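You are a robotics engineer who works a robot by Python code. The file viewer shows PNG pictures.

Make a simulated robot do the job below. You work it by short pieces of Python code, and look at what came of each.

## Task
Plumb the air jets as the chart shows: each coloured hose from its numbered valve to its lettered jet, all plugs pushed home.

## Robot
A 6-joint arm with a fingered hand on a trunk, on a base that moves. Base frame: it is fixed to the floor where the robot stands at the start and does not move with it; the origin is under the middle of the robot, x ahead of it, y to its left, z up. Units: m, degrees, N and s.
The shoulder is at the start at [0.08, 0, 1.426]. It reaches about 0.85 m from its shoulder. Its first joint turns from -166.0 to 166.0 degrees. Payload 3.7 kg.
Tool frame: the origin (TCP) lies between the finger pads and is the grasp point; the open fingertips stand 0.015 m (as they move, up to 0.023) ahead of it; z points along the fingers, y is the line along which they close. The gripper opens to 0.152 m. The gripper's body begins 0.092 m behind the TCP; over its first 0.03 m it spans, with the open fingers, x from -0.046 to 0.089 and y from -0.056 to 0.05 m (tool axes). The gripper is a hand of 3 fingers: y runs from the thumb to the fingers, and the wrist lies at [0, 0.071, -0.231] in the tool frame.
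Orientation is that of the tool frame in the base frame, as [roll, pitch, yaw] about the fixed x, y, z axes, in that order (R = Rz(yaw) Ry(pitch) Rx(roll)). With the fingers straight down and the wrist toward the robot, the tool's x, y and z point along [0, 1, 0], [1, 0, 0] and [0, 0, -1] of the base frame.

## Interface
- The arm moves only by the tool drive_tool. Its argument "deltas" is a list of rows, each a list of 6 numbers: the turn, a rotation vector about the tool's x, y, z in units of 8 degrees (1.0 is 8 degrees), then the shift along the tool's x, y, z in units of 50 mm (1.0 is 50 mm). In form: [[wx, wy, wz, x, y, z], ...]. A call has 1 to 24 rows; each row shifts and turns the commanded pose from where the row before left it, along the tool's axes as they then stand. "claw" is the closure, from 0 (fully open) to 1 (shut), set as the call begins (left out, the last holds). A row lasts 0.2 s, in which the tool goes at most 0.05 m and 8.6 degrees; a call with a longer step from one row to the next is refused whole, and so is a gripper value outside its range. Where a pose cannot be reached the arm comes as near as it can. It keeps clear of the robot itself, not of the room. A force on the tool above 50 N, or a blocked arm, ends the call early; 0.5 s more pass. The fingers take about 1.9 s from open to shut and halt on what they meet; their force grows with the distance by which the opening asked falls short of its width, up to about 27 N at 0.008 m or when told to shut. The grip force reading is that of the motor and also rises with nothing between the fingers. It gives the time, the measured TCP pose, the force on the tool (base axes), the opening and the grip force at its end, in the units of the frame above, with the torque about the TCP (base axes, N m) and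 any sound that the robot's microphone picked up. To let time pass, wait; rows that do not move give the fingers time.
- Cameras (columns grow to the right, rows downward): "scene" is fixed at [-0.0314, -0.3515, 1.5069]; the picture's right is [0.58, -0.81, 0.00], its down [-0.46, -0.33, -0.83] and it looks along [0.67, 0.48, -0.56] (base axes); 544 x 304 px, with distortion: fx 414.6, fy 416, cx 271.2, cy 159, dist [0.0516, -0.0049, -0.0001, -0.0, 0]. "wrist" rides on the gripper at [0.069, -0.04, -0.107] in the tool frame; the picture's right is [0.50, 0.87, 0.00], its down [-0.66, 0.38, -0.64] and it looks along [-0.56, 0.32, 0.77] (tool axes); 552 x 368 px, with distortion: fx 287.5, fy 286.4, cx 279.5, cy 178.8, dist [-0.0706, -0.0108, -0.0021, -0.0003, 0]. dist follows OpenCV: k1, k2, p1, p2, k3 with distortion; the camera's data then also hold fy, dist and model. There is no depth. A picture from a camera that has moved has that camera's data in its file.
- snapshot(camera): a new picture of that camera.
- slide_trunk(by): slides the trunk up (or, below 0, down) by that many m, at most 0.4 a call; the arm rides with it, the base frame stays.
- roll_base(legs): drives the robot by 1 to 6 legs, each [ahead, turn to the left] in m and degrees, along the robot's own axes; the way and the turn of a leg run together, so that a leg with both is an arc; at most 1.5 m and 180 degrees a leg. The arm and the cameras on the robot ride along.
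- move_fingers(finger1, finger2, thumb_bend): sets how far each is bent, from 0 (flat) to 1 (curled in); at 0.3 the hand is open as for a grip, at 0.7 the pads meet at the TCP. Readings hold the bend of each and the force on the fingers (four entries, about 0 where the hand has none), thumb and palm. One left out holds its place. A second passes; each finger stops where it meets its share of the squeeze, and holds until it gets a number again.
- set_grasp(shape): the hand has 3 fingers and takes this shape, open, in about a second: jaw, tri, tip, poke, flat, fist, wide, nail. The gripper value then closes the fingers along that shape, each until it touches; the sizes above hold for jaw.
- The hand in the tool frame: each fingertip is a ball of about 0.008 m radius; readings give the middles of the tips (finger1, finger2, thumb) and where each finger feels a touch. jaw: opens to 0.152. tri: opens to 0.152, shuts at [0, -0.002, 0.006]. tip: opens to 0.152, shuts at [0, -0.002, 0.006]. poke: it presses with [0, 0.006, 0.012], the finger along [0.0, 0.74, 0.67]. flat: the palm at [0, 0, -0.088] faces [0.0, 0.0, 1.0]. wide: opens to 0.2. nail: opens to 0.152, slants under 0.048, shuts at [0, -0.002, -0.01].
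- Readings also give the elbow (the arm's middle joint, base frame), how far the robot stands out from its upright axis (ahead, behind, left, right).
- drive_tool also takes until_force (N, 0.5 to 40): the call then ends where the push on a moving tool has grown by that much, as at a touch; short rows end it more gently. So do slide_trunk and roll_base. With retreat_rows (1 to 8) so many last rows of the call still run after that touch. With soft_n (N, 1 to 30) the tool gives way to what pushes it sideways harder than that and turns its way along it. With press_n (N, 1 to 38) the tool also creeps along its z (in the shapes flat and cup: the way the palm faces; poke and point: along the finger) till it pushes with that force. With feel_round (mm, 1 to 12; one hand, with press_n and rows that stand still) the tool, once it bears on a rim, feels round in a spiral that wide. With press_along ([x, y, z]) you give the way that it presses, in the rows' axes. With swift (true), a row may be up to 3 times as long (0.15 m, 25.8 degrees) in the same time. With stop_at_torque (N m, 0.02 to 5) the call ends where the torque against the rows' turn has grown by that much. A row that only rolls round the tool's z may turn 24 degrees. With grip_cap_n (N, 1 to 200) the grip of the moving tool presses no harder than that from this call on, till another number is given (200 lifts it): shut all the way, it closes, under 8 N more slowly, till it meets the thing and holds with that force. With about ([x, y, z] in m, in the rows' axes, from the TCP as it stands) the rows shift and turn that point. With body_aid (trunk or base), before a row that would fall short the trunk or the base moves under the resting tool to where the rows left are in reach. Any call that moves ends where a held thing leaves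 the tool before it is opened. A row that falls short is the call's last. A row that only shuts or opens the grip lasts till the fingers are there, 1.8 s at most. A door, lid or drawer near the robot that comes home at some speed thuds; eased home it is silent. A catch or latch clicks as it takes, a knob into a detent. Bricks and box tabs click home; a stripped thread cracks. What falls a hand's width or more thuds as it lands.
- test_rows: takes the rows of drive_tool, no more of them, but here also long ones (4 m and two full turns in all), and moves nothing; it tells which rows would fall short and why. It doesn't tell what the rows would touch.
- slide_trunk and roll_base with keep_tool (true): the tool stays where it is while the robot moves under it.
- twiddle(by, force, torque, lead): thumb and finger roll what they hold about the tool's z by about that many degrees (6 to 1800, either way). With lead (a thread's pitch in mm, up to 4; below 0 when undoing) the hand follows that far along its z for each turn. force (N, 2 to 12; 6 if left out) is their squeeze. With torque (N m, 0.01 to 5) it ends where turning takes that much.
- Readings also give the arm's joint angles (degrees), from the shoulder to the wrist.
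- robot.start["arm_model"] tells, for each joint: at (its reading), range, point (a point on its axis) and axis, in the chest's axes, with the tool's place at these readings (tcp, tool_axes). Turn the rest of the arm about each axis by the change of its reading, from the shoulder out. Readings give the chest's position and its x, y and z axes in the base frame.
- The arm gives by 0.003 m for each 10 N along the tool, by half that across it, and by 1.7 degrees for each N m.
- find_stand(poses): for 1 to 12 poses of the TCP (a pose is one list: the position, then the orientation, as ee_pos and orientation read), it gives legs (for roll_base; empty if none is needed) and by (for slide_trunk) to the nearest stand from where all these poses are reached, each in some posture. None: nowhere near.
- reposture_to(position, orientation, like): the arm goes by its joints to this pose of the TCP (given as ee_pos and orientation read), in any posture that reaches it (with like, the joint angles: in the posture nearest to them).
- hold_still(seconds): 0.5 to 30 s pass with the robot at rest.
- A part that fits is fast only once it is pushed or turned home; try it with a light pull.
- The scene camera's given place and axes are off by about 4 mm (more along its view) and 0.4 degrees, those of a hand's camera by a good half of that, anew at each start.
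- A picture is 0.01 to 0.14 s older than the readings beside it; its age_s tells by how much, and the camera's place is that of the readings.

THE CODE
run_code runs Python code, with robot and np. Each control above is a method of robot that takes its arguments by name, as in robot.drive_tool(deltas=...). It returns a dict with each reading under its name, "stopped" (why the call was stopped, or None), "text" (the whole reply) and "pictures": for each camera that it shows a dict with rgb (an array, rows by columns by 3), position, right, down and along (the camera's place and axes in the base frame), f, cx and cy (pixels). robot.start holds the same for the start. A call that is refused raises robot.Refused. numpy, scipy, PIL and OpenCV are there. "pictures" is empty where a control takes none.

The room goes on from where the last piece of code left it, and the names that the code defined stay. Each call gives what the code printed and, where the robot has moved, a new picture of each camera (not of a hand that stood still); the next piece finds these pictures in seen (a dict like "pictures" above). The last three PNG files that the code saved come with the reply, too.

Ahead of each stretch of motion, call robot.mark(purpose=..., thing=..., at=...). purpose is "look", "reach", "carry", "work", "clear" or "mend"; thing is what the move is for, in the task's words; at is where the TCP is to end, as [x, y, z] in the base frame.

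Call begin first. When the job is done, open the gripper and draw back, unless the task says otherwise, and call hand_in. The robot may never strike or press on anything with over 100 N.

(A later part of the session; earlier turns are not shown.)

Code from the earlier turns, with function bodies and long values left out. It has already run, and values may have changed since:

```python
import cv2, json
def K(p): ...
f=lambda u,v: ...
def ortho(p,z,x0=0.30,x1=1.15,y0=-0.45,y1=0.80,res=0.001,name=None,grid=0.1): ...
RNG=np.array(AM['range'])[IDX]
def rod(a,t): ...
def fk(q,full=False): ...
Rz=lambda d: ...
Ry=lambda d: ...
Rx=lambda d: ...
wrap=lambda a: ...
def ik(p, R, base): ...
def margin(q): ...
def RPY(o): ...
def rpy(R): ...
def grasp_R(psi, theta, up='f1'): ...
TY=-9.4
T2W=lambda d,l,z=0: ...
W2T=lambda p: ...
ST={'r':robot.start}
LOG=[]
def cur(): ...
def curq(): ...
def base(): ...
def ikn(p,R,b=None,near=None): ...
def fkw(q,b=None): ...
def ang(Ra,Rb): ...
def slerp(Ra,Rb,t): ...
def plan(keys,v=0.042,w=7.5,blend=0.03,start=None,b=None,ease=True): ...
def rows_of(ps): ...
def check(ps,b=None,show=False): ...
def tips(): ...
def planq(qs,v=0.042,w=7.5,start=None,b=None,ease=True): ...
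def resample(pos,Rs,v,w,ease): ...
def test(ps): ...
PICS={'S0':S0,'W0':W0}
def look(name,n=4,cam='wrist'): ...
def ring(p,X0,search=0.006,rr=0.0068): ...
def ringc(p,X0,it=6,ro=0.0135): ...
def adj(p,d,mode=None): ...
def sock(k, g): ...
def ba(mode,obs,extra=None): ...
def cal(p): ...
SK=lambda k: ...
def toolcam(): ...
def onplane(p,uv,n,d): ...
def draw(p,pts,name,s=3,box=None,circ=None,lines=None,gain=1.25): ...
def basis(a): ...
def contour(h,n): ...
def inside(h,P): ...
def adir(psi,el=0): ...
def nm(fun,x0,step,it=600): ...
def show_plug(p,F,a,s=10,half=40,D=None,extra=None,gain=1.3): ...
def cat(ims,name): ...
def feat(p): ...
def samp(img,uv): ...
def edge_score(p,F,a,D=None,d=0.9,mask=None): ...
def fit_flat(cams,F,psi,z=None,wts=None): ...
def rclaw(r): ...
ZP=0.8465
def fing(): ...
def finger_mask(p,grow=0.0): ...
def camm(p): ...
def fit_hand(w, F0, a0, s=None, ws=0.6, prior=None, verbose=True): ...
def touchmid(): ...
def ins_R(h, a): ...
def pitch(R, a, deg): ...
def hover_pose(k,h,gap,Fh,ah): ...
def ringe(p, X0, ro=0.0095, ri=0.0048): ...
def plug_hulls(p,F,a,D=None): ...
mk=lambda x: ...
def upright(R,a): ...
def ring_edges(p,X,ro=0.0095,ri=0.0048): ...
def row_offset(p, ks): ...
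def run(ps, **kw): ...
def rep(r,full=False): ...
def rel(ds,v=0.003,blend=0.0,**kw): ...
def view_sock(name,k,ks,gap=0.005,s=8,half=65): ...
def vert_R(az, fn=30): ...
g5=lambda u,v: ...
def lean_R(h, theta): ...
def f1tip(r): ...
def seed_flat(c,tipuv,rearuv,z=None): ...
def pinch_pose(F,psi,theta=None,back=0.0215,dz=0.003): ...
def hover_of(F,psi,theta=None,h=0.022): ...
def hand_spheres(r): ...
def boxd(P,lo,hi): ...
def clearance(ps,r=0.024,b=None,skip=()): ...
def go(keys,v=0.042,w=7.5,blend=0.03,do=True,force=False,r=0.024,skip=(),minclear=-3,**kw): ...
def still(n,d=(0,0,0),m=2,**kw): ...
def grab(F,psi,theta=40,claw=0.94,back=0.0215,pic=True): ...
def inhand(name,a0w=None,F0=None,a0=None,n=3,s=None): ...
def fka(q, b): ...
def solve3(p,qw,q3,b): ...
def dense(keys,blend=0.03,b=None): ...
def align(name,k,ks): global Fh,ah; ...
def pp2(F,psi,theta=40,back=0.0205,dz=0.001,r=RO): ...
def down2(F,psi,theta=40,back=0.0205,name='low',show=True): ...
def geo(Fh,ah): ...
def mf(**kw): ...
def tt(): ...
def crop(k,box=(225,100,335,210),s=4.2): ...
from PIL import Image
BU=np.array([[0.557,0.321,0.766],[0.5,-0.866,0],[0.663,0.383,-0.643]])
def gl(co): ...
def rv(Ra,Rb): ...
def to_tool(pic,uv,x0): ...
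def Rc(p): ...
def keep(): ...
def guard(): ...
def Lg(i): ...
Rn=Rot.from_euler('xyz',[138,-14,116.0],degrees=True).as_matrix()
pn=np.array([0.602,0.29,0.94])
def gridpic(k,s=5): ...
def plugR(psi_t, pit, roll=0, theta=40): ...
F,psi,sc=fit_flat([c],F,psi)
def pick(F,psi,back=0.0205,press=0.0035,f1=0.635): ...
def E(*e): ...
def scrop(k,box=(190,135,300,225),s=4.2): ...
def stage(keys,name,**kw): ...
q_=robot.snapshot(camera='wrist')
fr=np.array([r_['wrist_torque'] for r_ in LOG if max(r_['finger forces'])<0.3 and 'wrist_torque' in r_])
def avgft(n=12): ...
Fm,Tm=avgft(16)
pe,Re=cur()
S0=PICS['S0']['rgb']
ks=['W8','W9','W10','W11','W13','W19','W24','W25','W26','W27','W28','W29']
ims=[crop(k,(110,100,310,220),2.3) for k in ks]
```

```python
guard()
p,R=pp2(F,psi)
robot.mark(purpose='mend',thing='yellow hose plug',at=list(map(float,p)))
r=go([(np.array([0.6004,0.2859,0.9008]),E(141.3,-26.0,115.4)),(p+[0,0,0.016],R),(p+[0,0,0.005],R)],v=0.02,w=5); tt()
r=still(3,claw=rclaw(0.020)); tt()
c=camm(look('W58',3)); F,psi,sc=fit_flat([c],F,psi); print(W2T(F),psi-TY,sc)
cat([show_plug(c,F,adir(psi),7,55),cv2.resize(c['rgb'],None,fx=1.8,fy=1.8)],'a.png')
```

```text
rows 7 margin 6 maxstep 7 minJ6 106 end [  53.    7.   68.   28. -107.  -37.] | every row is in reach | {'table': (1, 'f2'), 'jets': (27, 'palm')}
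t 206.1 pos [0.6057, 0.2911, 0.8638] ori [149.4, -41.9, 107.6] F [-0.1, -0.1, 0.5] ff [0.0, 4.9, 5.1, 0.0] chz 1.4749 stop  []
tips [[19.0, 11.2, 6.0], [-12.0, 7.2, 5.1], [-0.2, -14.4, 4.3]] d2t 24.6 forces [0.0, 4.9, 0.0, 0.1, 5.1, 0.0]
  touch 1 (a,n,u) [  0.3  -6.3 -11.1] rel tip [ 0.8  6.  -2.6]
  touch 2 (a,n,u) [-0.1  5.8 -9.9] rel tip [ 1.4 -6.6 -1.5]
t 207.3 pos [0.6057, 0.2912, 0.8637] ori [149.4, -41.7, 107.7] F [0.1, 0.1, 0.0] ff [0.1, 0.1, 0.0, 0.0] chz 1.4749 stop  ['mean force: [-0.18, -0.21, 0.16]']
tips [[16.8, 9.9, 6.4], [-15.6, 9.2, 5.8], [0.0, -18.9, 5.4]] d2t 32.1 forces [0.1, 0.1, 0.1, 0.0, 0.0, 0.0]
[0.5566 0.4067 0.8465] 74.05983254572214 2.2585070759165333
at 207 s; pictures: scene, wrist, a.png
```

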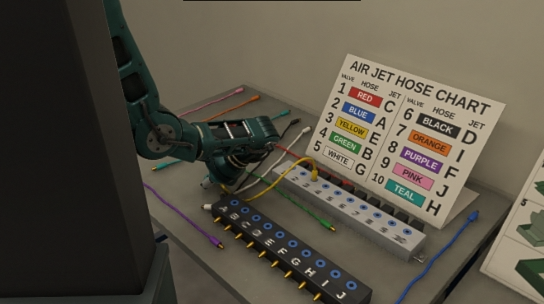

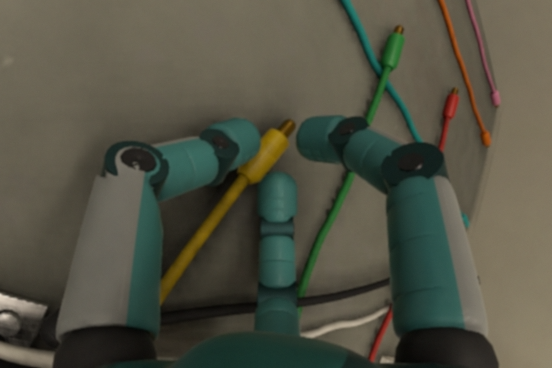

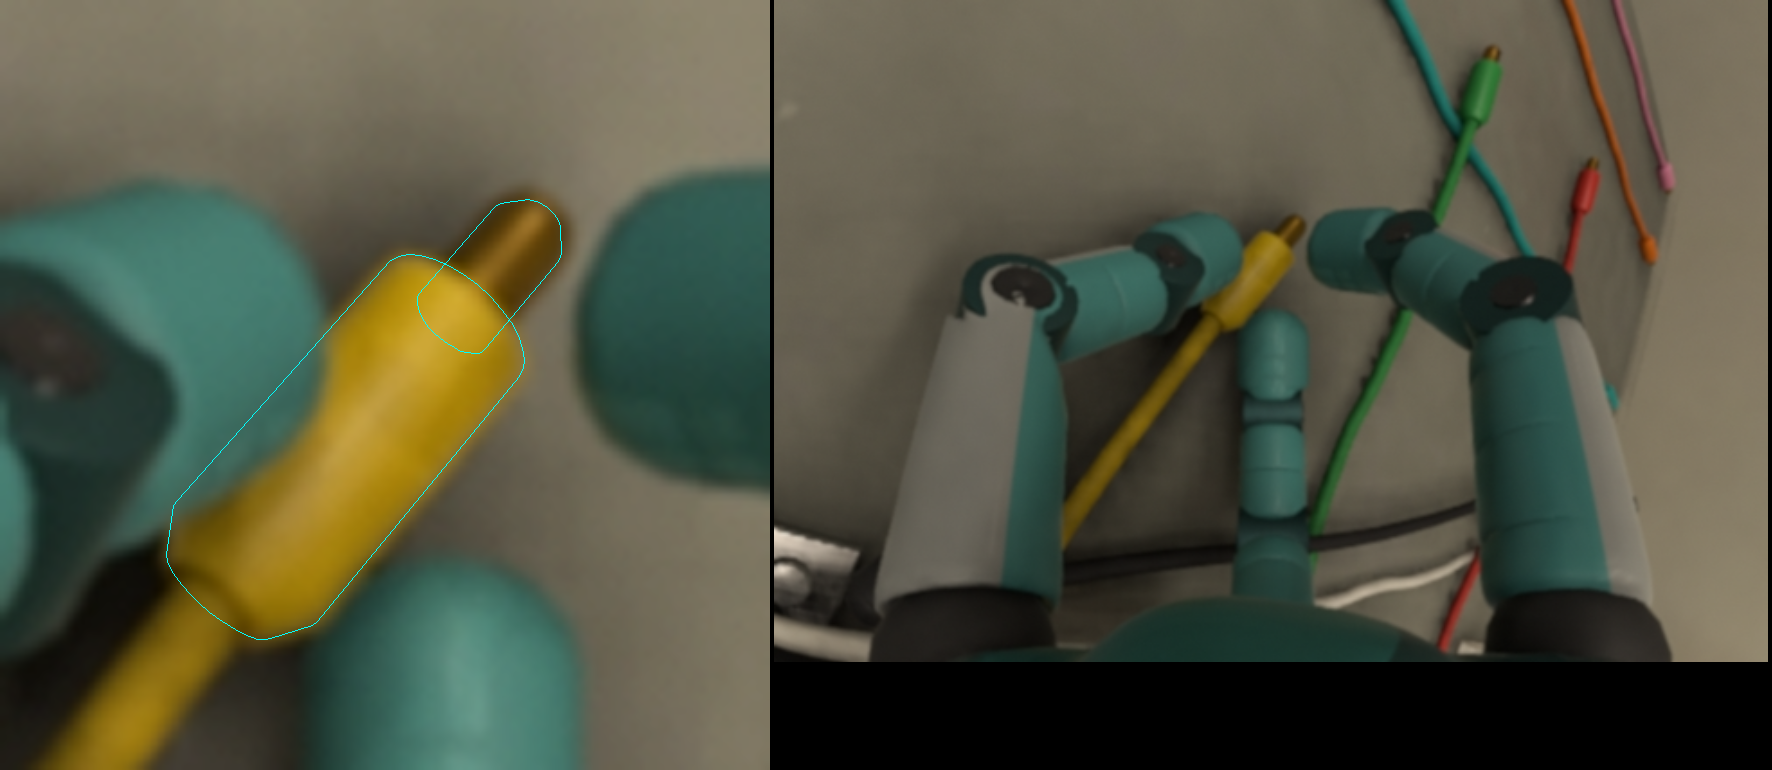

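```python
p,R=pp2(F,psi)
go([(p+[0,0,-0.006],R)],v=0.004,minclear=-14,until_force=2.5); tt()
r=still(3,(0,0,-0.002),claw=rclaw(0.0158),grip_cap_n=14); tt(); look('g0',2)
r=mf(thumb_bend=0.66); tt(); look('g1',2)
Image.fromarray(np.hstack([crop(k,(190,100,345,210),4) for k in ('W58','g0','g1')])).save('a.png')
```

```text
rows 5 margin 8 maxstep 1 minJ6 104 end [  52.    7.   65.   29. -104.  -37.] | every row is in reach | {'table': (-10, 'f2'), 'jets': (18, 'palm')}
t 208.5 pos [0.606, 0.2923, 0.8613] ori [149.7, -41.8, 107.4] F [0.3, -0.3, 1.9] ff [0.0, 0.0, 2.0, 0.0] chz 1.4749 stop stopped in row 3: the force on the tool changed by as much a []
tips [[16.8, 9.9, 6.4], [-16.8, 10.1, 6.2], [0.0, -18.9, 5.4]] d2t 33.5 forces [0.0, 0.0, 0.0, 0.0, 2.0, 0.0]
  touch 2 (a,n,u) [  2.9  16.1 -21.7] rel tip [  4.9  -0.3 -11. ]
t 209.5 pos [0.606, 0.2929, 0.8588] ori [149.1, -41.4, 107.2] F [-0.8, -0.1, 1.8] ff [0.0, 3.9, 4.0, 0.0] chz 1.4749 stop  []
tips [[8.2, 4.9, 3.3], [-12.4, 7.1, 5.0], [-0.1, -14.9, 5.6]] d2t 25.2 forces [0.0, 3.9, 0.0, 0.0, 4.0, 0.0]
  touch 1 (a,n,u) [ -0.5  -6.  -10. ] rel tip [ 0.3  6.4 -1.3]
  touch 2 (a,n,u) [ -0.2   8.1 -12.6] rel tip [ 0.4 -4.7 -3.2]
t 210.8 pos [0.6064, 0.2928, 0.8592] ori [149.1, -41.5, 107.3] F [0.3, -0.8, 2.3] ff [0.1, 2.5, 4.8, 0.1] chz 1.4749 stop  ['mean force: [0.39, -0.45, 2.59]']
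tips [[10.6, 6.3, 2.6], [-12.4, 7.1, 5.0], [0.2, -16.8, 5.7]] d2t 27.0 touch [None, [-10.0, 0.9, 5.6], [-5.2, -14.4, 12.1]] [0.1, 2.5, 0.0, 0.1, 4.8, 0.1]
tips [[10.6, 6.3, 2.6], [-12.4, 7.1, 5.0], [0.2, -16.8, 5.7]] d2t 27.0 forces [0.1, 2.5, 0.0, 0.1, 4.8, 0.1]
  touch 1 (a,n,u) [-1.  -5.8 -9.9] rel tip [-0.2  6.6 -1.2]
  touch 2 (a,n,u) [  1.7   9.9 -16.7] rel tip [ 2.7 -4.8 -6.8]
at 211 s; pictures: scene, wrist, a.png
```

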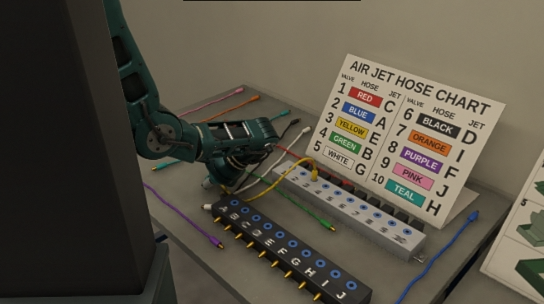

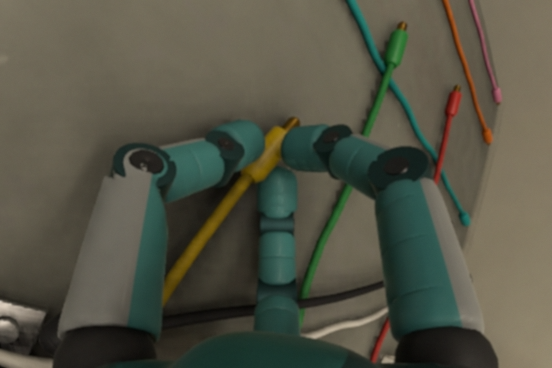

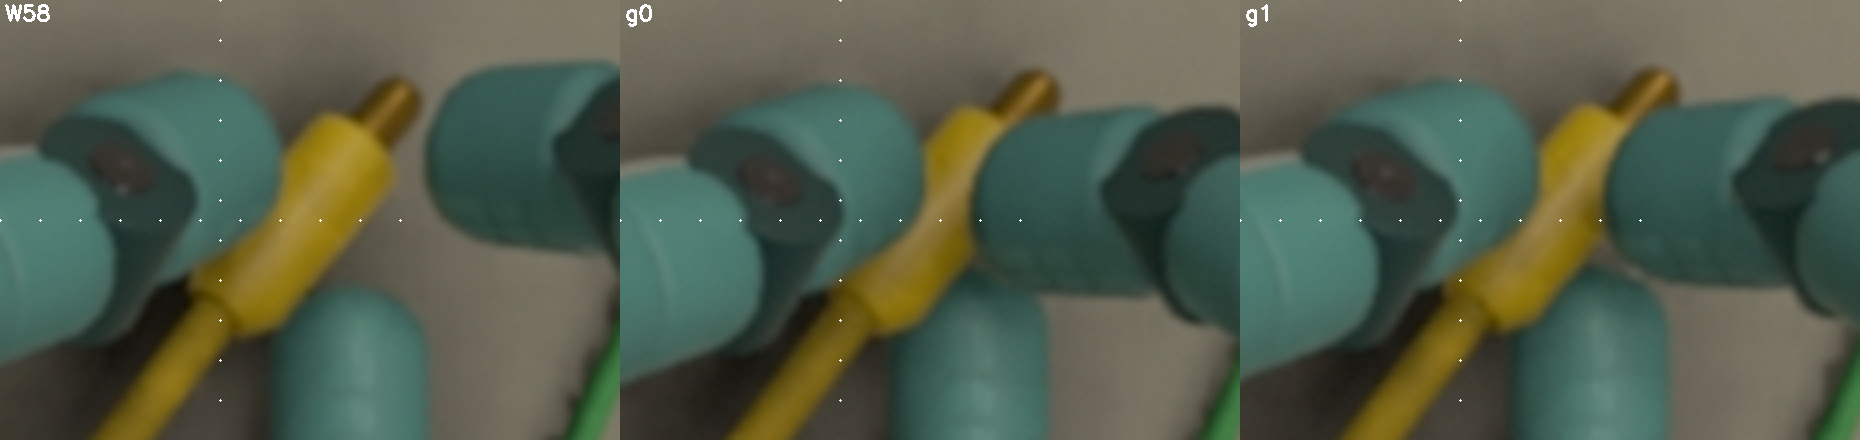

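```python
print(ST['r']['bend'])
r=mf(thumb_bend=0.73); tt(); print(r['bend']); look('g2',2)
Image.fromarray(np.hstack([crop(k,(190,100,345,210),4) for k in ('g0','g1','g2')])).save('a.png')
```

```text
[0.7, 0.67, 0.66]
t 211.7 pos [0.6057, 0.293, 0.8608] ori [149.2, -41.6, 107.4] F [-0.4, -0.5, 3.5] ff [0.1, 5.0, 6.3, 0.0] chz 1.4744 stop  ['mean force: [-0.55, -0.55, 3.21]']
tips [[10.6, 6.3, 2.6], [-12.7, 7.6, 5.9], [0.0, -13.2, 8.1]] d2t 24.5 touch [None, [-10.4, 1.9, 7.7], [-5.2, -11.4, 11.3]] [0.1, 5.0, 0.0, 0.1, 6.3, 0.0]
tips [[10.6, 6.3, 2.6], [-12.7, 7.6, 5.9], [0.0, -13.2, 8.1]] d2t 24.5 forces [0.1, 5.0, 0.0, 0.1, 6.3, 0.0]
  touch 1 (a,n,u) [  0.7  -6.8 -11.1] rel tip [ 0.8  6.1 -1.8]
  touch 2 (a,n,u) [  2.1   7.3 -15.1] rel tip [ 0.1 -4.2 -4.8]
[0.7, 0.66, 0.69]
at 212 s; pictures: scene, wrist, a.png
```

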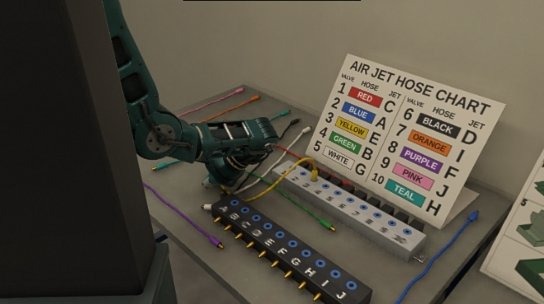

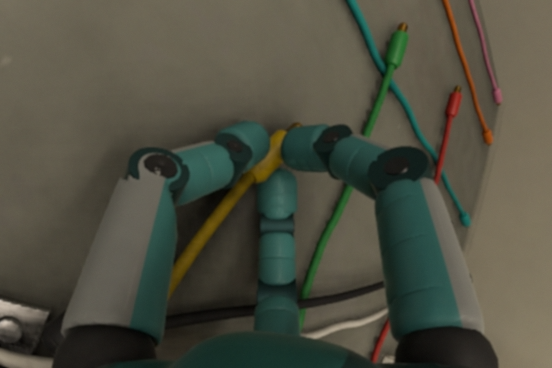

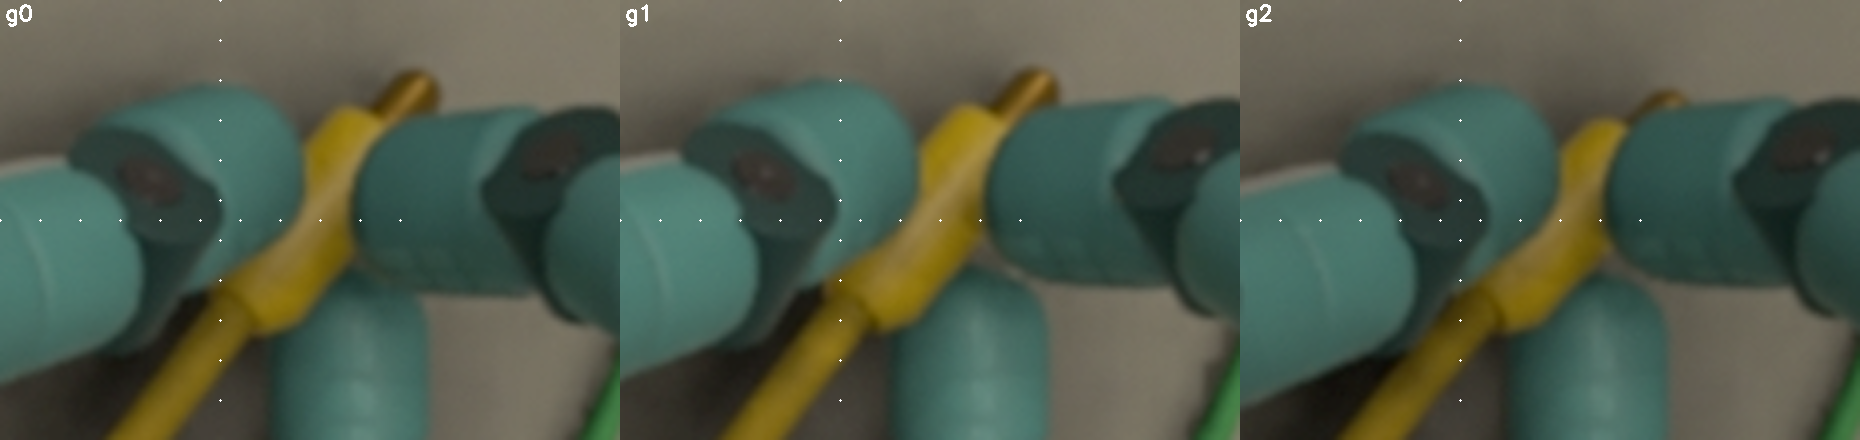

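```python
robot.mark(purpose='mend',thing='yellow hose plug',at=list(map(float,pn)))
r=still(3,(0,0,0.003),claw=rclaw(0.021),grip_cap_n=9); tt()
c=camm(look('W59',3)); F,psi,sc=fit_flat([c],F,psi); print(W2T(F),psi-TY,sc)
def ppn(F,psi,theta=57,back=0.0235,dz=0.005,r=0.021):
    R=grasp_R(psi,theta); a_=adir(psi)
    Mc=Rz(30)@np.array([-0.0075,0,-0.010]); Mo=Rz(30)@np.array([-r/2,0,-0.010])
    p=F-a_*back-R@Mc; p[2]=F[2]+dz-(R@Mo)[2]
    return p,R
keep()
for th in (50,54,57,60):
    p,R=ppn(F,psi,th); print(th,np.round(p,4),[np.round(ikn(p+[0,0,h],R)[4]) for h in (-0.004,0,0.015,0.03)])
```

```text
t 212.8 pos [0.6055, 0.2927, 0.8615] ori [149.2, -41.5, 107.2] F [0.9, 0.6, 1.5] ff [0.1, 0.0, 1.1, 0.1] chz 1.4744 stop  []
tips [[17.0, 10.2, 4.9], [-18.9, 11.1, 6.1], [0.4, -20.9, 5.4]] d2t 37.4 forces [0.1, 0.0, 0.0, 0.0, 1.1, 0.1]
  touch 2 (a,n,u) [  2.3  16.  -22. ] rel tip [  4.7  -2.3 -10.8]
[0.5579 0.4091 0.8465] 72.19360829681355 2.233721625620727
50 [0.6121 0.3024 0.8506] [np.float64(-105.0), np.float64(-106.0), np.float64(-109.0), np.float64(-112.0)]
54 [0.6119 0.3022 0.8496] [np.float64(-106.0), np.float64(-107.0), np.float64(-110.0), np.float64(-114.0)]
57 [0.6119 0.302  0.8488] [np.float64(-107.0), np.float64(-108.0), np.float64(-111.0), np.float64(-115.0)]
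60 [0.6117 0.3018 0.8481] [np.float64(-108.0), np.float64(-109.0), np.float64(-112.0), np.float64(-116.0)]
at 213 s; pictures: scene, wrist
```

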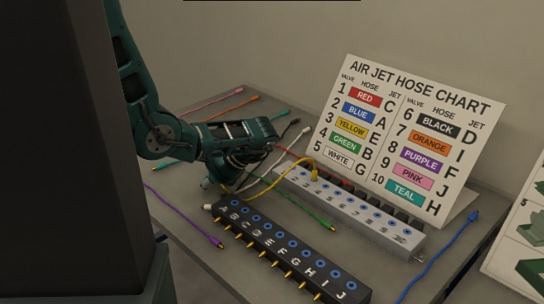

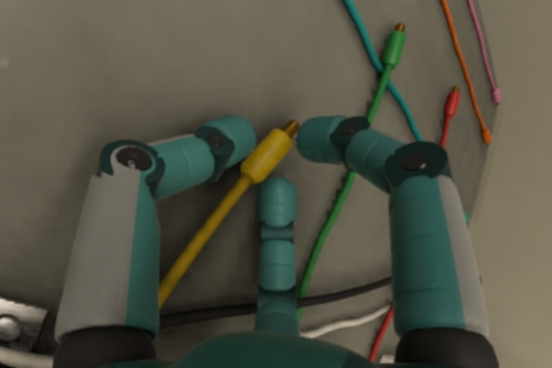

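```python
b0=base(); print(b0, RNG)
p,R=ppn(F,psi,57)
tests={'pick':(p,R),'lift4':(p+[0,0,0.04],R),'lift9':(p+[0,0,0.09],R),'Ev76':(SK('E')+[0,0,0.04],vert_R(76)),'Ev120':(SK('E')+[0,0,0.04],vert_R(120)),'Ev180':(SK('E')+[0,0,0.04],vert_R(180)),'Eh130':(SK('E')+[0,0,0.04],lean_R(130,45)),'Eh180':(SK('E')+[0,0,0.04],lean_R(180,45))}
print(list(tests))
for d_ in (0,-0.05,-0.1,-0.15,-0.2):
  for cz in (1.474,1.40):
    b=(b0[0]+d_*np.cos(np.radians(b0[2])),b0[1]+d_*np.sin(np.radians(b0[2])),b0[2],cz)
    s_=''
    for k,(p_,R_) in tests.items():
        q=ikn(p_,R_,b); s_+='%12s'%(('%.0f/%.0f'%(q[4],margin(q))) if q is not None else '-')
    print(d_,cz,s_)
```

```text
(0.2272, 0.1669, np.float64(36.414942321362176), 1.4744) [[-164.  164.]
 [ -66.  124.]
 [   2.  147.]
 [-164.  164.]
 [-115.   55.]
 [-172.  172.]]
['pick', 'lift4', 'lift9', 'Ev76', 'Ev120', 'Ev180', 'Eh130', 'Eh180']
0 1.474       -108/7     -117/-2    -127/-12    -127/-12     -104/11      -67/28      -88/27      -25/38
0 1.4      -124/-9    -131/-16    -140/-25    -139/-24     -116/-1      -83/21      -93/22       -32/9
-0.05 1.474      -103/12      -112/3     -123/-8    -129/-14      -109/6      -72/38      -97/18        -3/7
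-0.05 1.4      -119/-4    -127/-12    -136/-21    -142/-27     -120/-5      -87/25     -102/13      -18/26
-0.1 1.474       -96/19      -107/8     -117/-2    -130/-15      -112/3      -76/39     -102/13      -21/40
-0.1 1.4       -114/1     -122/-7    -131/-16    -144/-29     -124/-9      -90/25      -107/8      -28/27
-0.15 1.474            -      -98/17      -111/4    -129/-14      -114/1      -80/35      -106/9      -36/45
-0.15 1.4       -107/8     -116/-1    -125/-10    -144/-29    -126/-11      -93/22      -111/4      -42/30
-0.2 1.474            -           -     -100/15    -126/-11      -114/1      -82/33      -107/8      -46/51
-0.2 1.4       -93/22      -106/9     -117/-2    -142/-27    -126/-11      -94/21      -114/1      -52/35
at 213 s; pictures: none, as the robot has not moved
```

```python
pe,Re=ST['cmd']
r=go([(pe+[0,0,0.02],Re),(pn,Rn)],minclear=-8)
r=robot.set_grasp(shape='nail'); ST['r']=r
r=still(6,claw=0.832); tt()
p,R=ppn(F,psi,57)
robot.mark(purpose='mend',thing='yellow hose plug',at=list(map(float,p)))
r=go([(p+[0,0,0.024],R),(p+[0,0,0.012],R)],minclear=-30); tt()
c=cal(look('W60',3))
cat([show_plug(c,F,adir(psi),7,55),cv2.resize(c['rgb'],None,fx=1.8,fy=1.8)],'a.png')
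```

```text
rows 6 margin 4 maxstep 11 minJ6 107 end [  40.   -9.  111.   14. -107.  -26.] | every row is in reach | {'table': (20, 'th')}
t 214.7 pos [0.602, 0.2902, 0.9391] ori [137.9, -14.2, 115.7] F [-0.2, -0.1, -0.1] ff [0.1, 0.0, 0.0, 0.0] chz 1.4737 stop  []
t 219.1 pos [0.6016, 0.2902, 0.939] ori [137.9, -14.3, 115.6] F [-0.1, -0.3, 1.5] ff [0.0, 0.1, 0.0, 0.0] chz 1.4737 stop  ['mean force: [-0.02, -0.02, -0.04]']
tips [[17.5, 11.2, -10.1], [-17.1, 10.6, -9.8], [-0.5, -20.8, -9.4]] d2t 35.5 forces [0.0, 0.1, 0.1, 0.0, 0.0, 0.0]
rows 6 margin 1 maxstep 9 minJ6 107 end [  41.    7.   77.   22. -111.  -14.] | every row is in reach | {'table': (-1, 'f2')}
t 220.8 pos [0.6119, 0.3022, 0.861] ori [162.0, -28.1, 97.0] F [0.0, 0.0, -0.7] ff [0.1, 0.0, 0.0, 0.0] chz 1.4745 stop  []
tips [[17.5, 11.2, -10.1], [-17.1, 10.6, -9.8], [-0.5, -20.8, -9.4]] d2t 35.5 forces [0.1, 0.0, 0.1, 0.1, 0.0, 0.0]
at 221 s; pictures: scene, wrist, a.png
```

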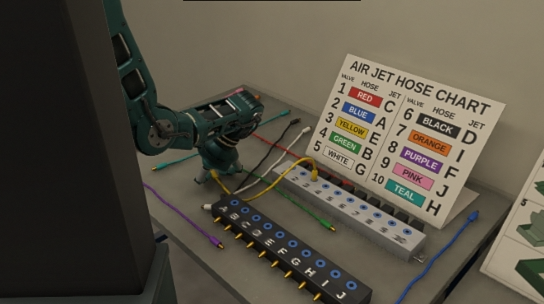

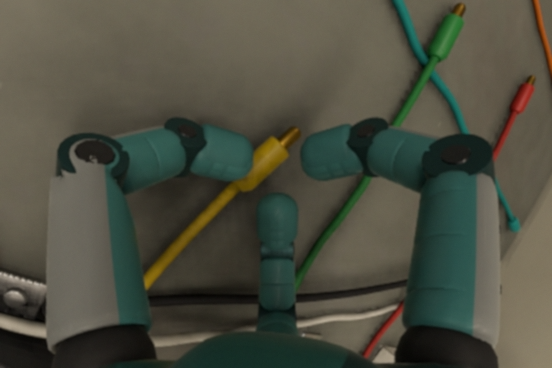

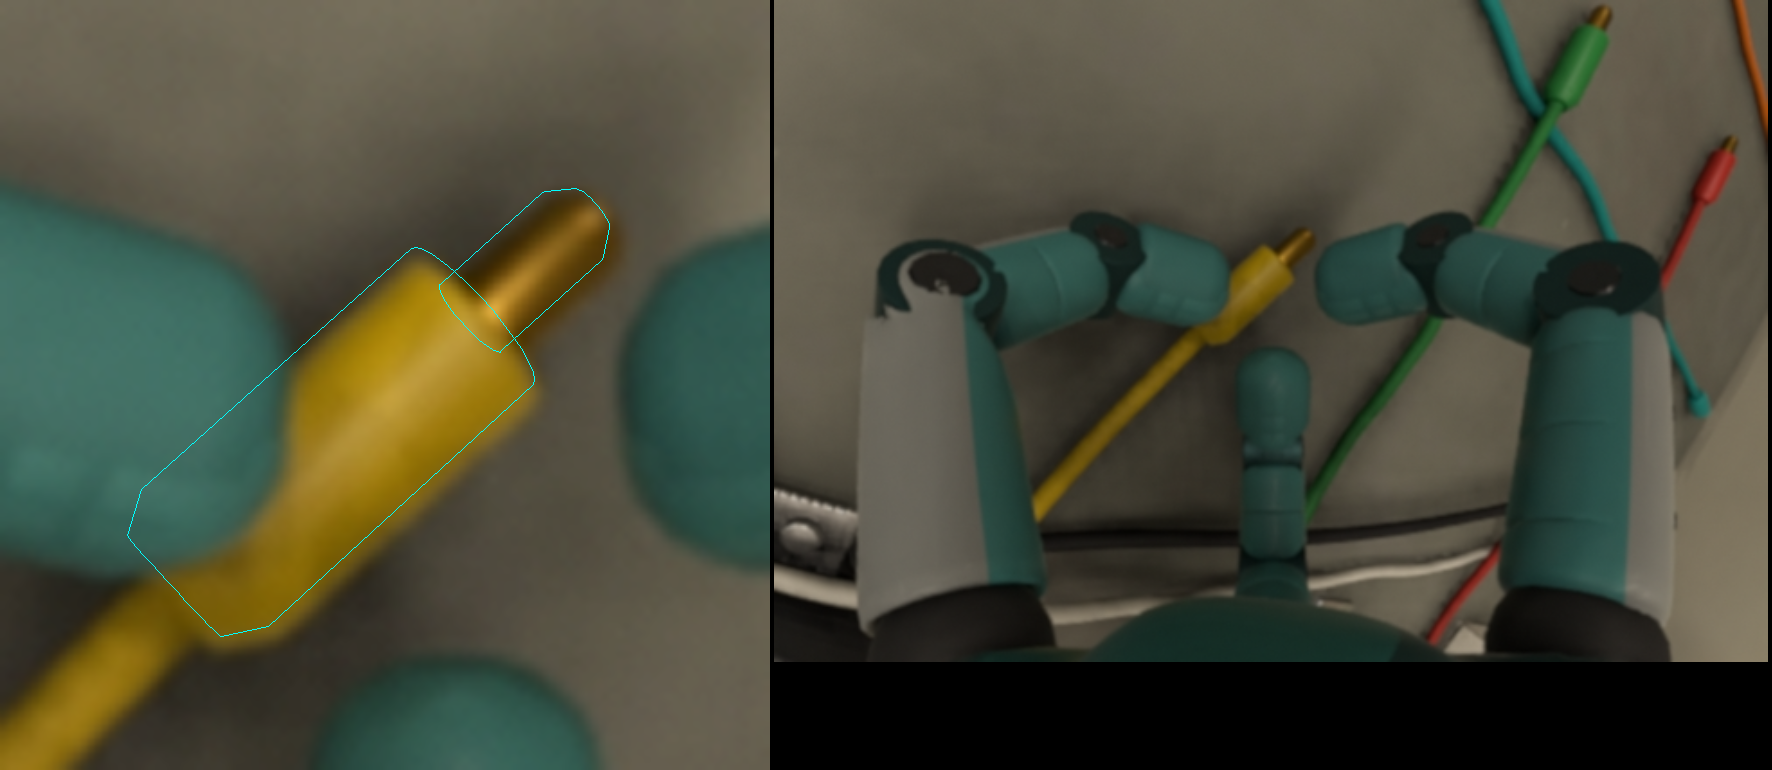

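```python
c=camm(PICS['W60']); F,psi,sc=fit_flat([c],F,psi); print(W2T(F),psi-TY,sc)
def BUof(th): 
    t=np.radians(th); e1=np.array([0.866,0.5,0]); z=np.array([0,0,1.])
    return np.array([np.sin(t)*e1+np.cos(t)*z,[0.5,-0.866,0],np.cos(t)*e1-np.sin(t)*z])
def tt(th=None):
    r=ST['r']; tl,tw=tips(); t=r.get('touch'); B=BUof(th or ST.get('th',40))
    print('tips(a,n,u)',np.round(tl@B.T*1e3,1).tolist(),'r',np.round(np.hypot(tl[:,0],tl[:,1])*1e3,1),'z',np.round(tl[:,2]*1e3,1),'N',[r['finger forces'][j] for j in (0,1,4)])
    if t is not None:
        for i in range(3):
            if t[i] is not None and np.ndim(t[i]): print('  touch',i,np.round(B@np.array(t[i])*1e3,1),'rel tip',np.round(B@(np.array(t[i])-tl[i])*1e3,1))
keep(); ST['th']=57
p,R=ppn(F,psi,57)
go([(p+[0,0,0.006],R),(p+[0,0,-0.008],R)],v=0.004,minclear=-40,until_force=2.5); tt()
print('tips z',np.round((tips()[1][:,2]-ZP)*1e3,1))
c=camm(look('W61',3)); F2,psi2,sc=fit_flat([c],F,psi); pe,Re=cur(); print('face (a,n,u)',np.round(BUof(57)@Re.T@(F2-pe)*1e3,1))
cat([show_plug(c,F2,adir(psi2),7,55),cv2.resize(c['rgb'],None,fx=1.8,fy=1.8)],'a.png')
```

```text
[0.5587 0.4085 0.8465] 71.58812305104851 2.3343718018242705
rows 7 margin 5 maxstep 1 minJ6 106 end [  41.    8.   71.   22. -106.  -16.] | every row is in reach | {'table': (-21, 'f2')}
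t 222.5 pos [0.6131, 0.3013, 0.8479] ori [162.1, -28.0, 96.6] F [0.1, -1.1, 1.6] ff [0.1, 0.9, 0.4, 0.0] chz 1.4743 stop stopped in row 6: the force on the tool changed by as much a []
tips(a,n,u) [[11.9, -0.9, 19.8], [-14.5, -17.9, 2.3], [-14.2, 17.8, 2.0]] r [20.8 20.9 20.8] z [-10.1  -9.8  -9.4] N [0.1, 0.9, 0.4]
  touch 1 [-27.3 -37.3  -8.2] rel tip [-12.8 -19.4 -10.4]
tips z [21.1  3.7  3.4]
face (a,n,u) [11.7  0.3 -1.4]
at 223 s; pictures: scene, wrist, a.png
```

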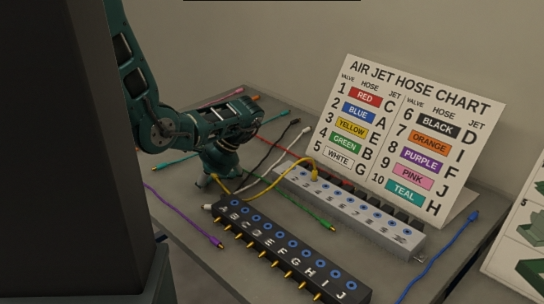

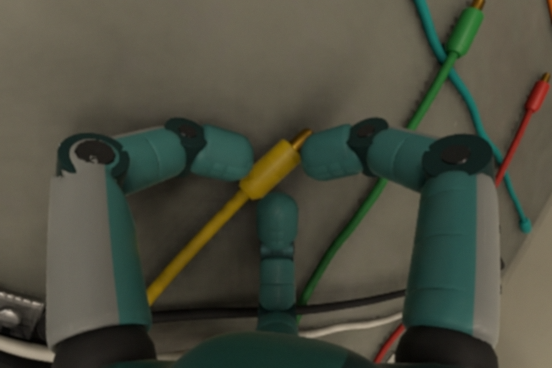

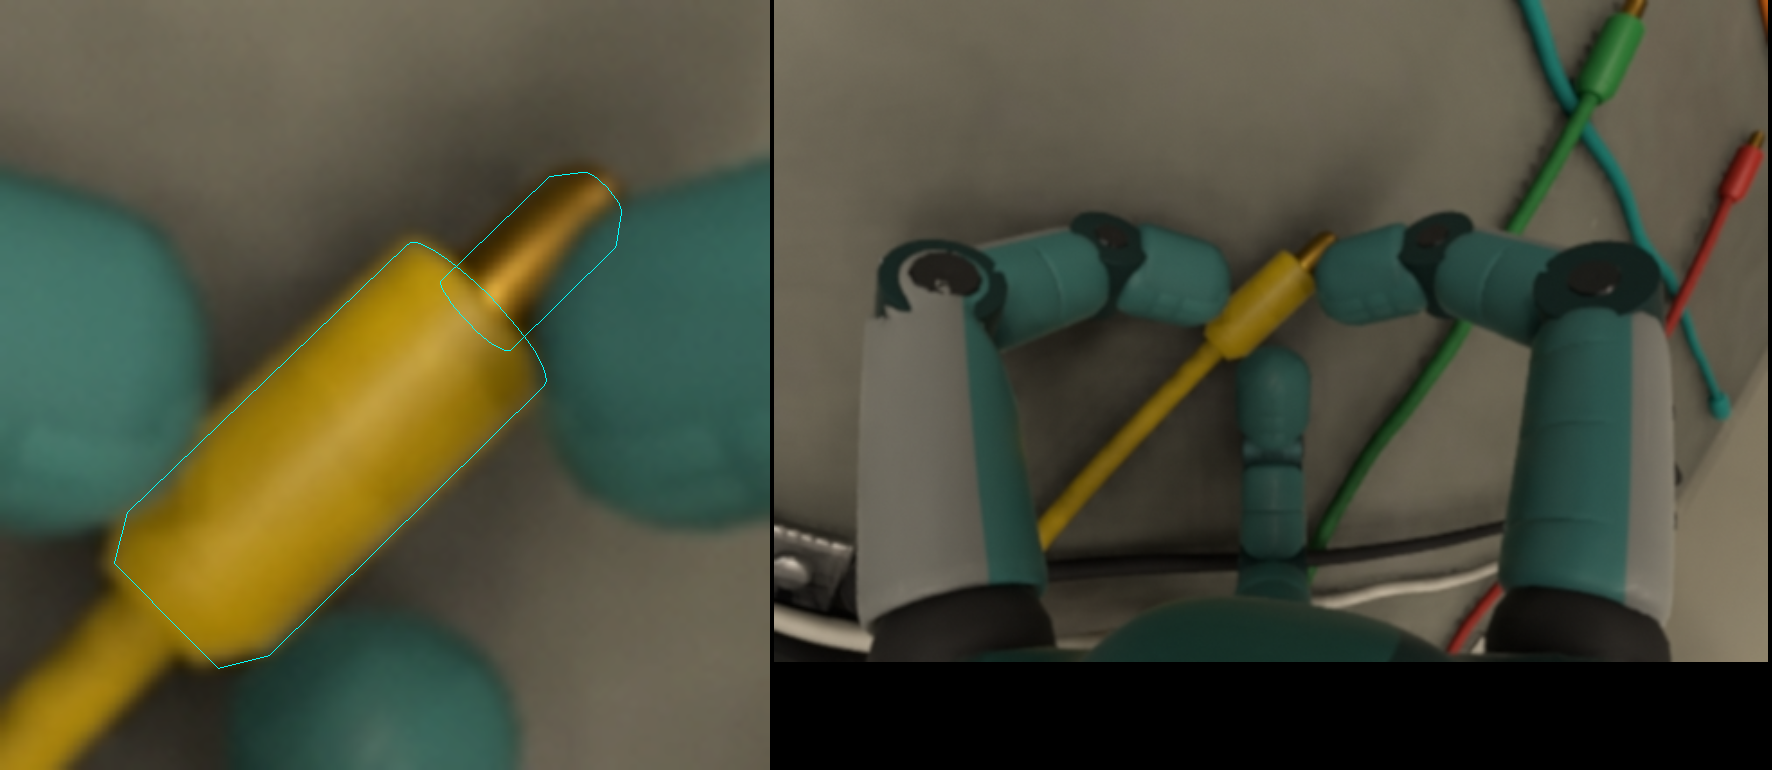

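```python
r=still(7,(0,0,-0.002),claw=1.0,grip_cap_n=9); tt(); look('h0',3)
Image.fromarray(np.hstack([crop(k,(190,100,345,230),5) for k in ('W61','h0')])).save('a.png')
```

```text
t 224.1 pos [0.6127, 0.3007, 0.8457] ori [162.0, -28.0, 96.7] F [0.8, 0.8, 2.5] ff [4.1, 8.1, 6.3, 0.0] chz 1.4743 stop  ['mean force: [0.66, -0.3, 3.17]']
tips(a,n,u) [[1.3, 0.4, 15.6], [-11.3, -13.8, 4.8], [-12.2, 14.0, 2.9]] r [ 9.6 15.4 16.5] z [-12.4 -10.2  -9.1] N [4.1, 8.1, 6.3]
  touch 0 [0.2 0.5 7.5] rel tip [-1.1  0.  -8.1]
  touch 1 [-9.8 -6.9 -1.3] rel tip [ 1.4  6.9 -6.1]
  touch 2 [-11.2   5.6  -0.7] rel tip [ 1.  -8.5 -3.6]
at 224 s; pictures: scene, wrist, a.png
```

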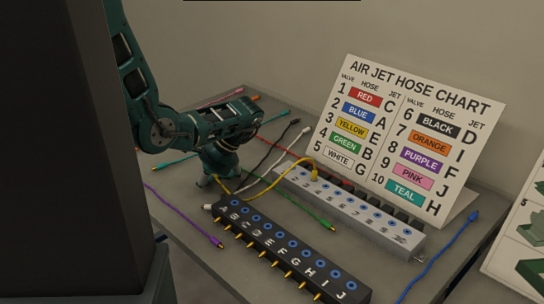

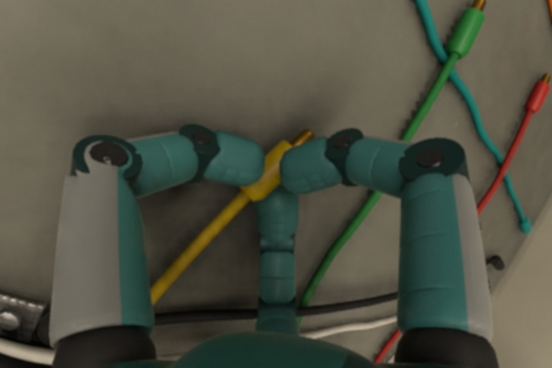

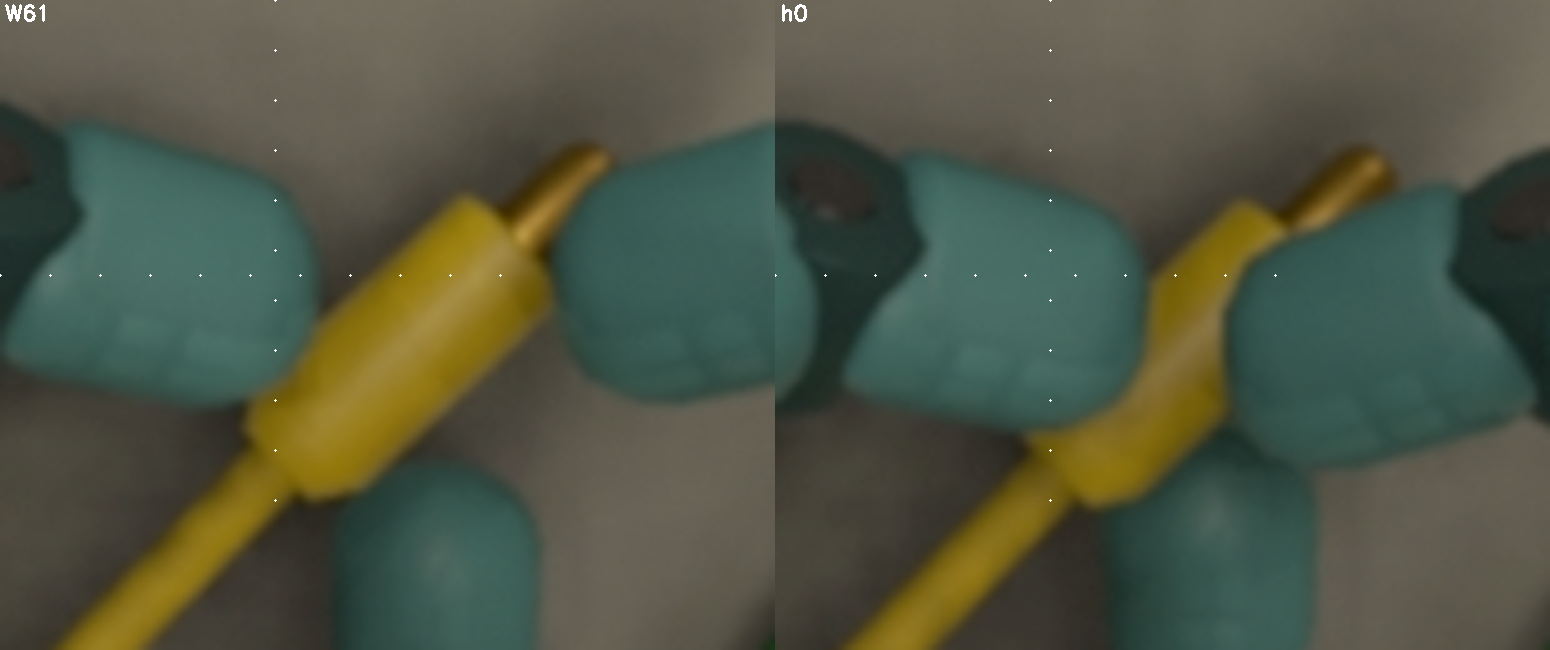

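```python
robot.mark(purpose='carry',thing='yellow hose plug to jet E',at=[0.4985,0.0208,0.9166])
r=rel([(0,0,0.028)],v=0.008); tt(); look('h1',3)
r=still(4); tt(); look('h2',3)
Image.fromarray(np.hstack([crop(k,(190,100,345,230),4) for k in ('h0','h1','h2')])).save('a.png')
```

```text
t 225.4 pos [0.6118, 0.3021, 0.8753] ori [162.1, -28.1, 96.6] F [-0.2, 0.6, 0.5] ff [2.0, 5.8, 6.3, 0.0] chz 1.4743 stop  []
tips(a,n,u) [[4.4, -0.7, 14.9], [-11.3, -13.8, 4.8], [-12.2, 13.1, 4.6]] r [11.8 15.4 15.2] z [-10.1 -10.2 -10.5] N [2.0, 5.8, 6.3]
  touch 0 [2.7 0.1 5.8] rel tip [-1.7  0.8 -9.1]
  touch 1 [-9.9 -7.1 -1. ] rel tip [ 1.4  6.7 -5.8]
  touch 2 [-10.3   5.3  -1.4] rel tip [ 1.9 -7.8 -6.1]
t 226.7 pos [0.6122, 0.3022, 0.8752] ori [162.1, -28.1, 96.6] F [0.2, 0.6, -0.4] ff [1.4, 6.4, 6.6, 0.0] chz 1.4743 stop  ['mean force: [0.06, 0.06, -0.32]']
tips(a,n,u) [[4.4, -0.7, 14.9], [-11.3, -13.8, 4.8], [-12.2, 13.1, 4.6]] r [11.8 15.4 15.2] z [-10.1 -10.2 -10.5] N [1.4, 6.4, 6.6]
  touch 0 [3.4 1.  7.3] rel tip [-1.1  1.7 -7.6]
  touch 1 [-10.5  -6.4  -0.4] rel tip [ 0.8  7.4 -5.2]
  touch 2 [-10.7   6.1   0.3] rel tip [ 1.4 -7.  -4.3]
at 227 s; pictures: scene, wrist, a.png
```

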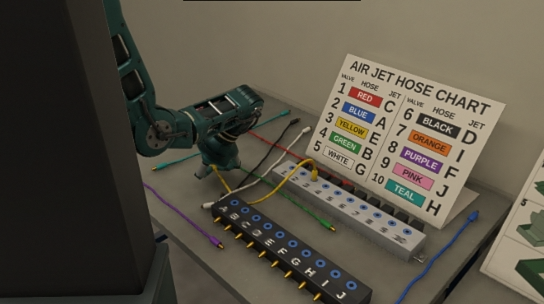

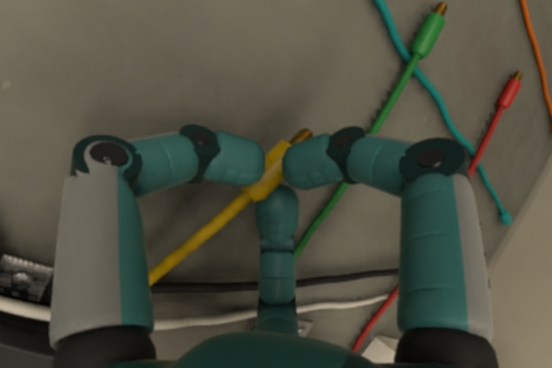

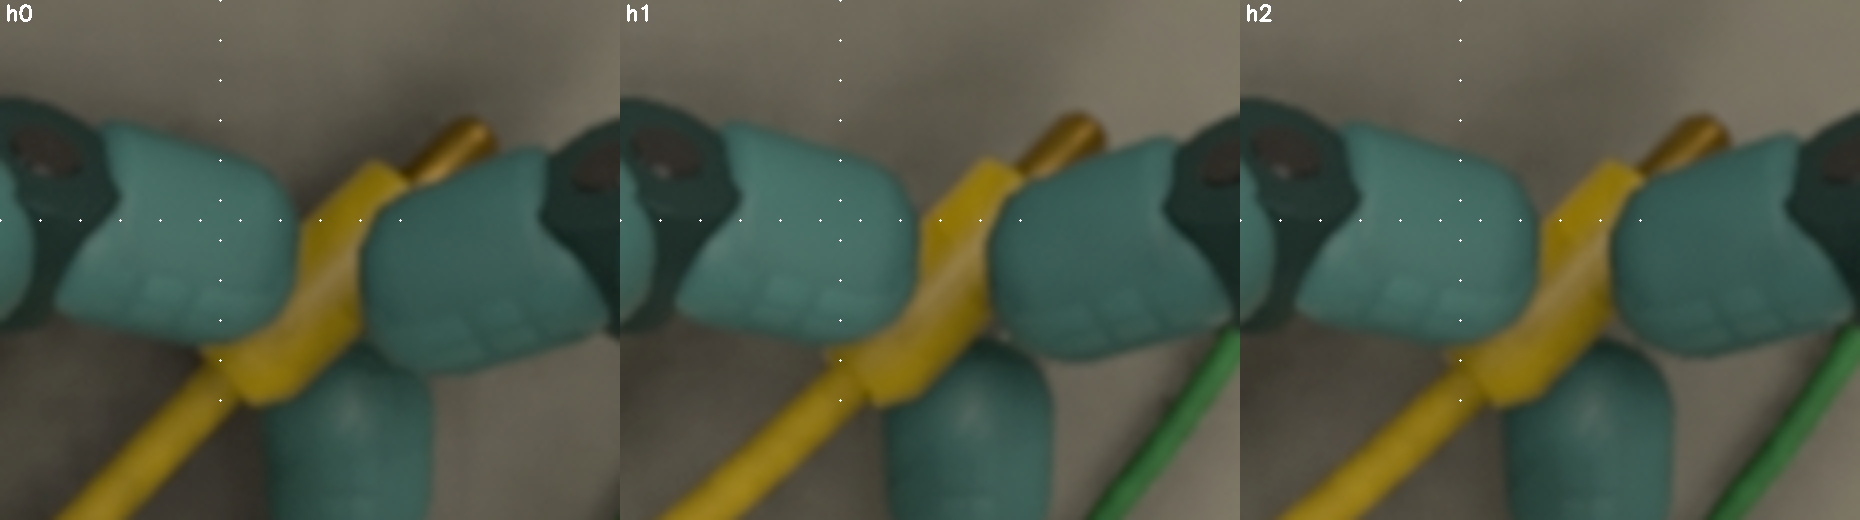

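```python
r=still(6,grip_cap_n=20); tt(); look('h3',3)
Image.fromarray(np.hstack([crop(k,(190,100,345,230),4) for k in ('h0','h2','h3')])).save('a.png')
```

```text
t 228.4 pos [0.6121, 0.3022, 0.8751] ori [162.1, -28.1, 96.6] F [0.4, 0.4, -0.3] ff [3.6, 14.2, 14.3, 0.0] chz 1.4743 stop  ['mean force: [0.16, 0.08, -0.39]']
tips(a,n,u) [[-0.2, 1.0, 13.5], [-12.6, -12.2, 4.6], [-12.8, 13.3, 5.6]] r [ 7.2 14.6 15.4] z [-11.4 -10.7 -11.7] N [3.6, 14.2, 14.3]
  touch 0 [-1.3  0.6  7.1] rel tip [-1.1 -0.4 -6.3]
  touch 1 [-10.1  -6.3  -0.5] rel tip [ 2.5  5.9 -5. ]
  touch 2 [-11.2   6.   -0.8] rel tip [ 1.7 -7.3 -6.4]
at 228 s; pictures: scene, wrist, a.png
```

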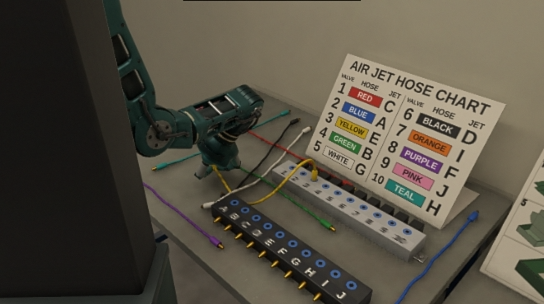

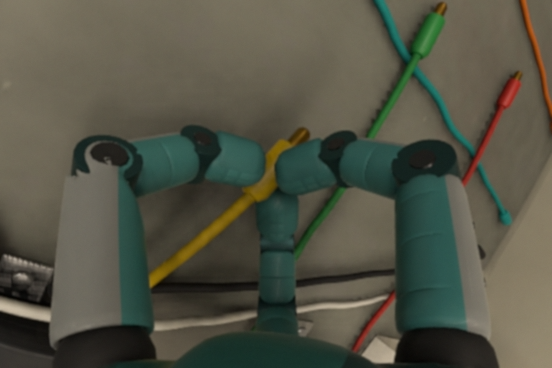

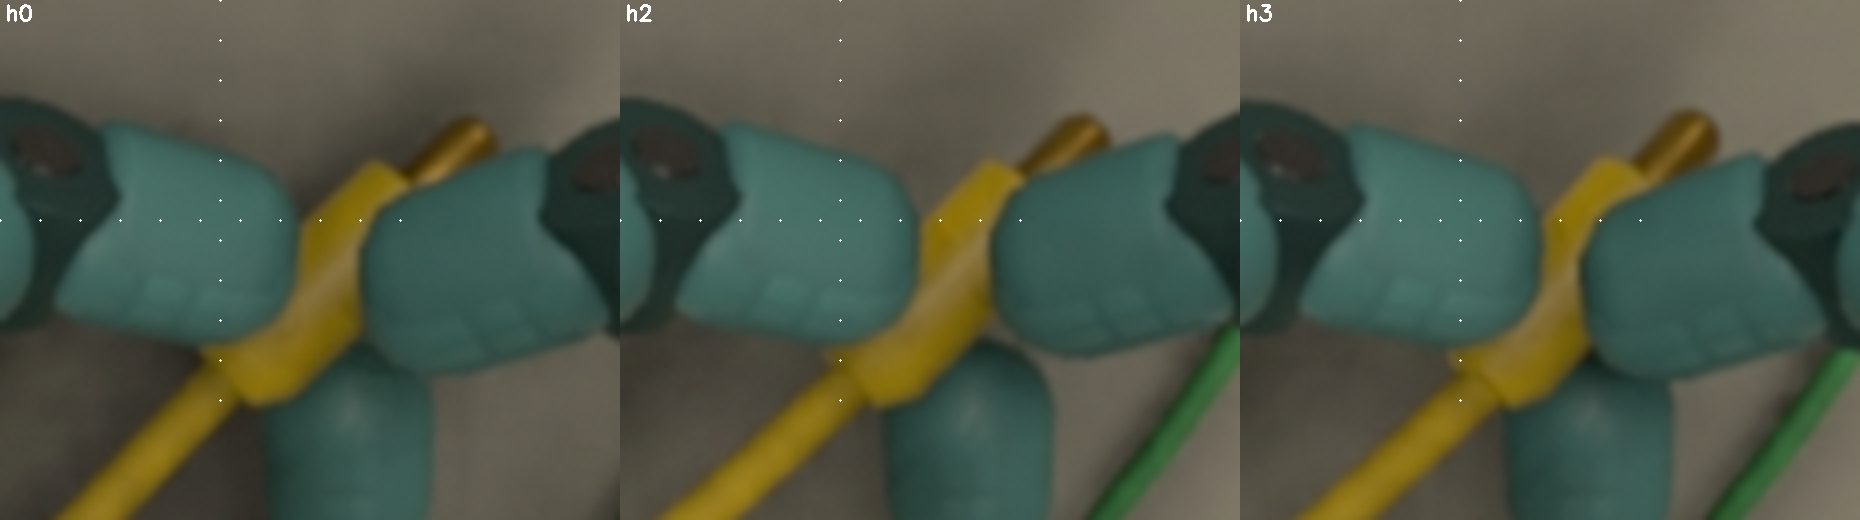

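```python
r=still(6,grip_cap_n=200); tt(); look('h4',3)
Image.fromarray(np.hstack([crop(k,(190,100,345,230),4) for k in ('h2','h3','h4')])).save('a.png')
```

```text
t 230.1 pos [0.6121, 0.3023, 0.8751] ori [162.1, -28.1, 96.6] F [-0.8, 0.9, -0.6] ff [5.3, 19.5, 20.4, 0.0] chz 1.4743 stop  ['mean force: [0.11, -0.16, -0.61]']
tips(a,n,u) [[-0.2, 1.0, 13.5], [-12.9, -12.2, 5.6], [-11.3, 12.4, 5.4]] r [ 7.2 14.4 14. ] z [-11.4 -11.7 -10.7] N [5.3, 19.5, 20.4]
  touch 0 [-1.1 -0.3  7.4] rel tip [-0.9 -1.3 -6.1]
  touch 1 [-10.1  -6.1   0.6] rel tip [ 2.8  6.1 -5. ]
  touch 2 [-10.    6.1   1. ] rel tip [ 1.3 -6.3 -4.4]
at 230 s; pictures: scene, wrist, a.png
```

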